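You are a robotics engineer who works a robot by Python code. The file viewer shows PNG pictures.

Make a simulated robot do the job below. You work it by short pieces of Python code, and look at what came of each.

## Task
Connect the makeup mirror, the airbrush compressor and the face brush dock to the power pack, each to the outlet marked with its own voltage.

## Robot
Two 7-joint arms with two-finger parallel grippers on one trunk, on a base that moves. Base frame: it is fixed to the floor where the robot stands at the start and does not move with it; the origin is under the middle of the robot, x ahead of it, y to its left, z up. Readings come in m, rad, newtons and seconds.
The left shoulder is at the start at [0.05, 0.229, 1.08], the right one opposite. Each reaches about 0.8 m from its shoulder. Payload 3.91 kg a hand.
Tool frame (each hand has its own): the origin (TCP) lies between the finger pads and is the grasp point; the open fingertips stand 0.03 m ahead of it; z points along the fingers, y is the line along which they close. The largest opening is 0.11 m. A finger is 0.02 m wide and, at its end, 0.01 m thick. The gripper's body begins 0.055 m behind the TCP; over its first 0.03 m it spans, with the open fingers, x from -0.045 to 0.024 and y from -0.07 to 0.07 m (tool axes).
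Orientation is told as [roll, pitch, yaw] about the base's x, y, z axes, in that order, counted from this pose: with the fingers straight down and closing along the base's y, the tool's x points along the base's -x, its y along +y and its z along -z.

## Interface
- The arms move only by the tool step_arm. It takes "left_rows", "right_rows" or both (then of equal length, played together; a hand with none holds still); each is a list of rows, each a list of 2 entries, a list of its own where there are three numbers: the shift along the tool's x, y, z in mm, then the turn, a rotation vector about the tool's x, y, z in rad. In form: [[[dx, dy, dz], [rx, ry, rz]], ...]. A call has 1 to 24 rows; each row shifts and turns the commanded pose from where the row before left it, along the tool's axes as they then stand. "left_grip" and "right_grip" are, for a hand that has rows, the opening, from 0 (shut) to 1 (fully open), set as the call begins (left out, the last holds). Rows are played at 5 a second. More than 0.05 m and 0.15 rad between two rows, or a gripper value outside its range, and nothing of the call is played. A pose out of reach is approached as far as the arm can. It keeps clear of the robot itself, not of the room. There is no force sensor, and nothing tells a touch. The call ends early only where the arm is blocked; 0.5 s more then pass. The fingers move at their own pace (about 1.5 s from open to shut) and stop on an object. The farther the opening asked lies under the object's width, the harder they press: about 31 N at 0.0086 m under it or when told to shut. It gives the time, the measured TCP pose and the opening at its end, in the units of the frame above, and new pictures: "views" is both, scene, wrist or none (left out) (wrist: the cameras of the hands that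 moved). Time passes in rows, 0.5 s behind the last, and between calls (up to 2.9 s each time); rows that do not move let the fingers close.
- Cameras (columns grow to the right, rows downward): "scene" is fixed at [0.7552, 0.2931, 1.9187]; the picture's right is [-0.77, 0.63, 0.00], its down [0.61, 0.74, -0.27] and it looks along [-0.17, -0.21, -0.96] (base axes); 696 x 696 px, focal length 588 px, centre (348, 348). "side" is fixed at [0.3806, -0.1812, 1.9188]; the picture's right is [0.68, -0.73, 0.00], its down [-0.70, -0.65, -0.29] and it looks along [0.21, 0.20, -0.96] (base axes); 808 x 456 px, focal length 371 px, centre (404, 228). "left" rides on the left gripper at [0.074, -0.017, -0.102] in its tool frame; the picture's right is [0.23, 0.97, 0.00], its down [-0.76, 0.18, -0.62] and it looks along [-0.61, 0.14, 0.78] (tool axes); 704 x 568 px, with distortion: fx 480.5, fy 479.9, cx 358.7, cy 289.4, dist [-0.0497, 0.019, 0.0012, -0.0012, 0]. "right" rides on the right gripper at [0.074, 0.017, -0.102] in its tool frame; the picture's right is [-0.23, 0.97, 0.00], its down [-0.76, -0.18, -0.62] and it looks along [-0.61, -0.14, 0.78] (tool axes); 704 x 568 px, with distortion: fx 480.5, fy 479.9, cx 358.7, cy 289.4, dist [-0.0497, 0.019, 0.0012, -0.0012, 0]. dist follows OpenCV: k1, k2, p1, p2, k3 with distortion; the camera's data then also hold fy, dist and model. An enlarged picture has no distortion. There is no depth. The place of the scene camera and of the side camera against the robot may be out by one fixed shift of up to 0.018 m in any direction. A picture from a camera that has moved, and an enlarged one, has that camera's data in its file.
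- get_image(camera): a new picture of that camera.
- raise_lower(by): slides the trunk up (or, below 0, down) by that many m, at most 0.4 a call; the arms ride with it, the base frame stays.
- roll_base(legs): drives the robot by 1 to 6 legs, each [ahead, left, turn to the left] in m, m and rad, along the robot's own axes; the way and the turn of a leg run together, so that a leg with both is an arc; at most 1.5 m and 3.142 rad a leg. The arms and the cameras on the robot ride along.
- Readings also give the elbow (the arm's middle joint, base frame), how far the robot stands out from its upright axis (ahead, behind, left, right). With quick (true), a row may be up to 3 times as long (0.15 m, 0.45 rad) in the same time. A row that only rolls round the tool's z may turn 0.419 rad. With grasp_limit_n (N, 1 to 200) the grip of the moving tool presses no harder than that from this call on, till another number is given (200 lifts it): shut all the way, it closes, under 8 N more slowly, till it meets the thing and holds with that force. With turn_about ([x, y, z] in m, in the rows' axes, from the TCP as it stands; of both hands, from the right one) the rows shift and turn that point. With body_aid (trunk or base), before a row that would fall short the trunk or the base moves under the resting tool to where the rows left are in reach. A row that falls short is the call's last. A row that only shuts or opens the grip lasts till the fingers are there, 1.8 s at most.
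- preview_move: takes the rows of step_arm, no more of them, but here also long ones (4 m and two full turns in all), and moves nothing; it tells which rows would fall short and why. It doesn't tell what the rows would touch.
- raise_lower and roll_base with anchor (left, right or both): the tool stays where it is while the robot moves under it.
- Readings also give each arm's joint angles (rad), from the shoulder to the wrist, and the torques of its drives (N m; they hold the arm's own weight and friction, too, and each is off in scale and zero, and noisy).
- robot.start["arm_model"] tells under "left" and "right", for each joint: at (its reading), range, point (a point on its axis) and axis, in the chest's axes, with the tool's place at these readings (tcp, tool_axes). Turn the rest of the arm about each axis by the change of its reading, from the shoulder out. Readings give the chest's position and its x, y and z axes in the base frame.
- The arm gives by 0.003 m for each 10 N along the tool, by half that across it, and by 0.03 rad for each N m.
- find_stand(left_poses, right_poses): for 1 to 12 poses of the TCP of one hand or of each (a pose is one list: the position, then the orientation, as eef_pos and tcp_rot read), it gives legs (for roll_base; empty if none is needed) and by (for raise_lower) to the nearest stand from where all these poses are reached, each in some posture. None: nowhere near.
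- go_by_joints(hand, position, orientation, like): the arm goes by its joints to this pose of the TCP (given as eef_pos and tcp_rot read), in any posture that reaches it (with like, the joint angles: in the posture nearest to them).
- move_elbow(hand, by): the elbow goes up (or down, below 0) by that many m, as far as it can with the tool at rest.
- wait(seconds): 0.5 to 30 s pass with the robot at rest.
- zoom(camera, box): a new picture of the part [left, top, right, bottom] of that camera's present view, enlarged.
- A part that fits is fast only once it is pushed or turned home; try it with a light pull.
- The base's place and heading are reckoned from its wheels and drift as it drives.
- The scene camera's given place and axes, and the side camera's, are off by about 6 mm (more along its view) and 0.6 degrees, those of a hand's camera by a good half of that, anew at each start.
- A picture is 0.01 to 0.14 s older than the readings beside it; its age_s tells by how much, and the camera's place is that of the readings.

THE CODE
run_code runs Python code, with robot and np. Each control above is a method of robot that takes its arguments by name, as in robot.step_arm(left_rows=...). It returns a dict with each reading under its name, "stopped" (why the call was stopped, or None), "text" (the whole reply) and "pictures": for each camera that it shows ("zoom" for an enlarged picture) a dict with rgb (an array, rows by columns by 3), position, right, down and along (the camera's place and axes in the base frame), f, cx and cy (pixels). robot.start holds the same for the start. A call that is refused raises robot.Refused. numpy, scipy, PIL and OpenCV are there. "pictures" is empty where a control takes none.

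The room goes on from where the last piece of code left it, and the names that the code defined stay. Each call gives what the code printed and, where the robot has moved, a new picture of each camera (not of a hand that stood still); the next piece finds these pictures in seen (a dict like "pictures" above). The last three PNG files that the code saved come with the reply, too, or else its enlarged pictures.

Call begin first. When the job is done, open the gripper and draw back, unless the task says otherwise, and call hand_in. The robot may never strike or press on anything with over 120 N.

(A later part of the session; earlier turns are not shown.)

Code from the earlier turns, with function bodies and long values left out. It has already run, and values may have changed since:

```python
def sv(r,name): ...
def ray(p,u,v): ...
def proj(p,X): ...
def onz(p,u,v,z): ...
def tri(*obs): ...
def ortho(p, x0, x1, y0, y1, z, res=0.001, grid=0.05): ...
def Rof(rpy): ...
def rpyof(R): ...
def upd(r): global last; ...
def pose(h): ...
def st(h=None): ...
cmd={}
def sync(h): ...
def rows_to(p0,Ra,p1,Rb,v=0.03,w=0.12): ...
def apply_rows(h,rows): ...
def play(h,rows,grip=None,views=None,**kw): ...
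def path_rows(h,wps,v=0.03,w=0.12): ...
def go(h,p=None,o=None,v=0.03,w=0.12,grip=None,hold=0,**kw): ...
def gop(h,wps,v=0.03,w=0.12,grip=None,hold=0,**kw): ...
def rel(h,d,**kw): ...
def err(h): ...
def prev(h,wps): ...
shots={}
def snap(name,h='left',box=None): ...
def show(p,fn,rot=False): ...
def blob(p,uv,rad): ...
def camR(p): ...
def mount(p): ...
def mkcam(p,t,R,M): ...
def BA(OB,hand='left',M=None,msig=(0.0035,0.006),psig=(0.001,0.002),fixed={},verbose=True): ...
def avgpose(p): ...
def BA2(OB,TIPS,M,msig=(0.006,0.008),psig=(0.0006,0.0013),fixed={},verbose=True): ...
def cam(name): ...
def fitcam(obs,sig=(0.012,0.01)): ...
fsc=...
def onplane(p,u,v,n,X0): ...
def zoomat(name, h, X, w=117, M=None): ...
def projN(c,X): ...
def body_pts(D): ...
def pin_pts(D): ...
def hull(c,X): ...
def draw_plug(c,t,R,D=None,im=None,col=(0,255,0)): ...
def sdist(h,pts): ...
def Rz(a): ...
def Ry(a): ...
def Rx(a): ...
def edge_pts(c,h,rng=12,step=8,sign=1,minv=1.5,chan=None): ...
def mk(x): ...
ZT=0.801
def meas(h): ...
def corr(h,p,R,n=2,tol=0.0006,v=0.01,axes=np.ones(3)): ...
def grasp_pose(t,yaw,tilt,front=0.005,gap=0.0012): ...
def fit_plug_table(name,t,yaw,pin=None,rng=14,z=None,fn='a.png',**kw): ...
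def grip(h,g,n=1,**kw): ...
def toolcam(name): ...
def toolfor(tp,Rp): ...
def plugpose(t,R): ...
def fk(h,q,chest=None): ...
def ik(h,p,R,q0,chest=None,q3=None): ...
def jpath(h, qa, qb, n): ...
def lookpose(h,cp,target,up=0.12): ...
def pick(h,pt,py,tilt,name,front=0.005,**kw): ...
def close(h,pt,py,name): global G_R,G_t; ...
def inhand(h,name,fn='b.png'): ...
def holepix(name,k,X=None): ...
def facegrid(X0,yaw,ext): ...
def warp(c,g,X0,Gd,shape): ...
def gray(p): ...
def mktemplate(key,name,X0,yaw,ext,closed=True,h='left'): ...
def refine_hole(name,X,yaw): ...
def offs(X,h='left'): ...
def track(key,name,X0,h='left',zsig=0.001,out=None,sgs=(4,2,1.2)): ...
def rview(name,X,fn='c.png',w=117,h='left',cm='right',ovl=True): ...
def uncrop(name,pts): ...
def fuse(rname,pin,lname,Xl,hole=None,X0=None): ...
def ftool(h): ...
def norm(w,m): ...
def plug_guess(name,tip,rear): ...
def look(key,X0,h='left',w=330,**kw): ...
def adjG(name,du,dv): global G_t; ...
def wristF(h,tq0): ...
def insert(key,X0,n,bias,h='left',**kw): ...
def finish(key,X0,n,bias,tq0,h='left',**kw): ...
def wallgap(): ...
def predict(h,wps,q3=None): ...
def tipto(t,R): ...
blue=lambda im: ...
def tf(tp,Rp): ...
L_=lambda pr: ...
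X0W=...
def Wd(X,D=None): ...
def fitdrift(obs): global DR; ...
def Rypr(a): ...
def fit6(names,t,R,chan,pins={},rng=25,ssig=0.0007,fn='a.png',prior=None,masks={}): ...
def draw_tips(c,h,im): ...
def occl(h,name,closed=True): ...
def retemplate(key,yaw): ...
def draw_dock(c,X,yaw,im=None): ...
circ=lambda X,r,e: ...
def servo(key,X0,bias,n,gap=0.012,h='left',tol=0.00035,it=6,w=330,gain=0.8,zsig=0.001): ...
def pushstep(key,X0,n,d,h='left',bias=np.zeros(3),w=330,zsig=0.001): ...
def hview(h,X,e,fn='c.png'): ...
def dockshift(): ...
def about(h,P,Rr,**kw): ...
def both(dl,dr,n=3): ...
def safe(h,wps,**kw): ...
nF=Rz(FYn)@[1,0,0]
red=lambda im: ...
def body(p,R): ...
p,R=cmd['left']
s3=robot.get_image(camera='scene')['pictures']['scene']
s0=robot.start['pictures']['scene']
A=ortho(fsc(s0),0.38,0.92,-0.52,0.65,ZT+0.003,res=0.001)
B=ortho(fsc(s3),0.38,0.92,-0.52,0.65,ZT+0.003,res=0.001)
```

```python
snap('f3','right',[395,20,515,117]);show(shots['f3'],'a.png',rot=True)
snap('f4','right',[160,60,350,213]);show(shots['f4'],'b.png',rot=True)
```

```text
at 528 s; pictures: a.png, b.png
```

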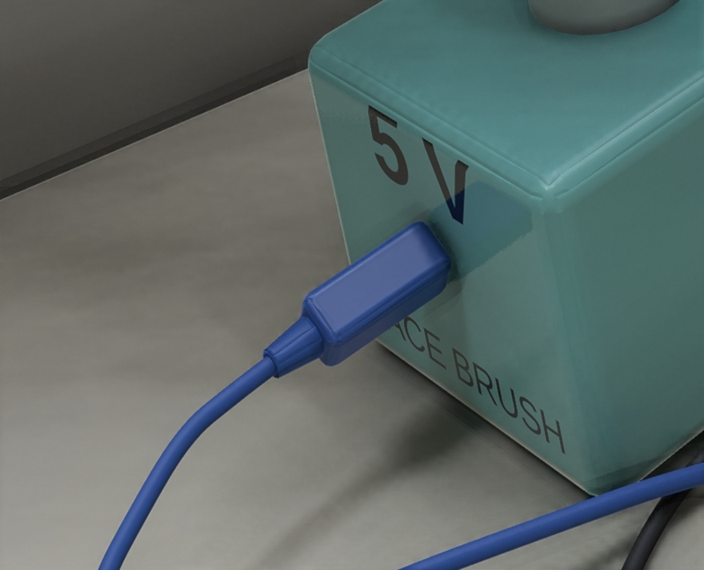

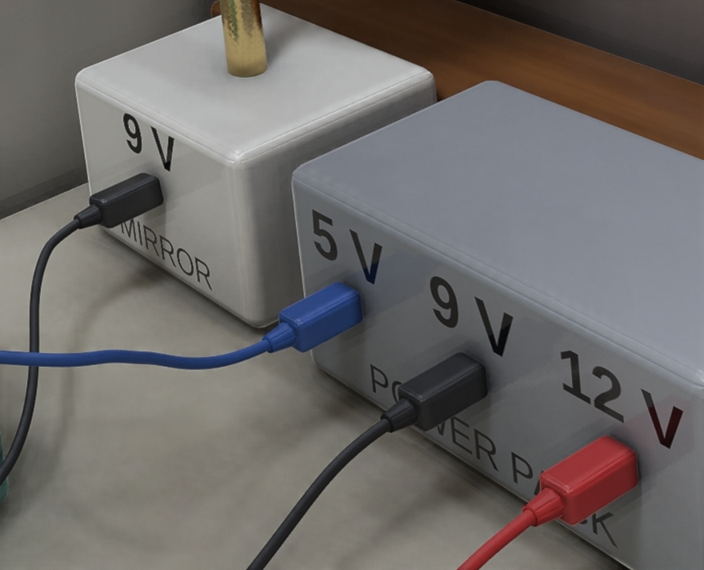

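Request:
hand_in()

```text
Handed in.
```

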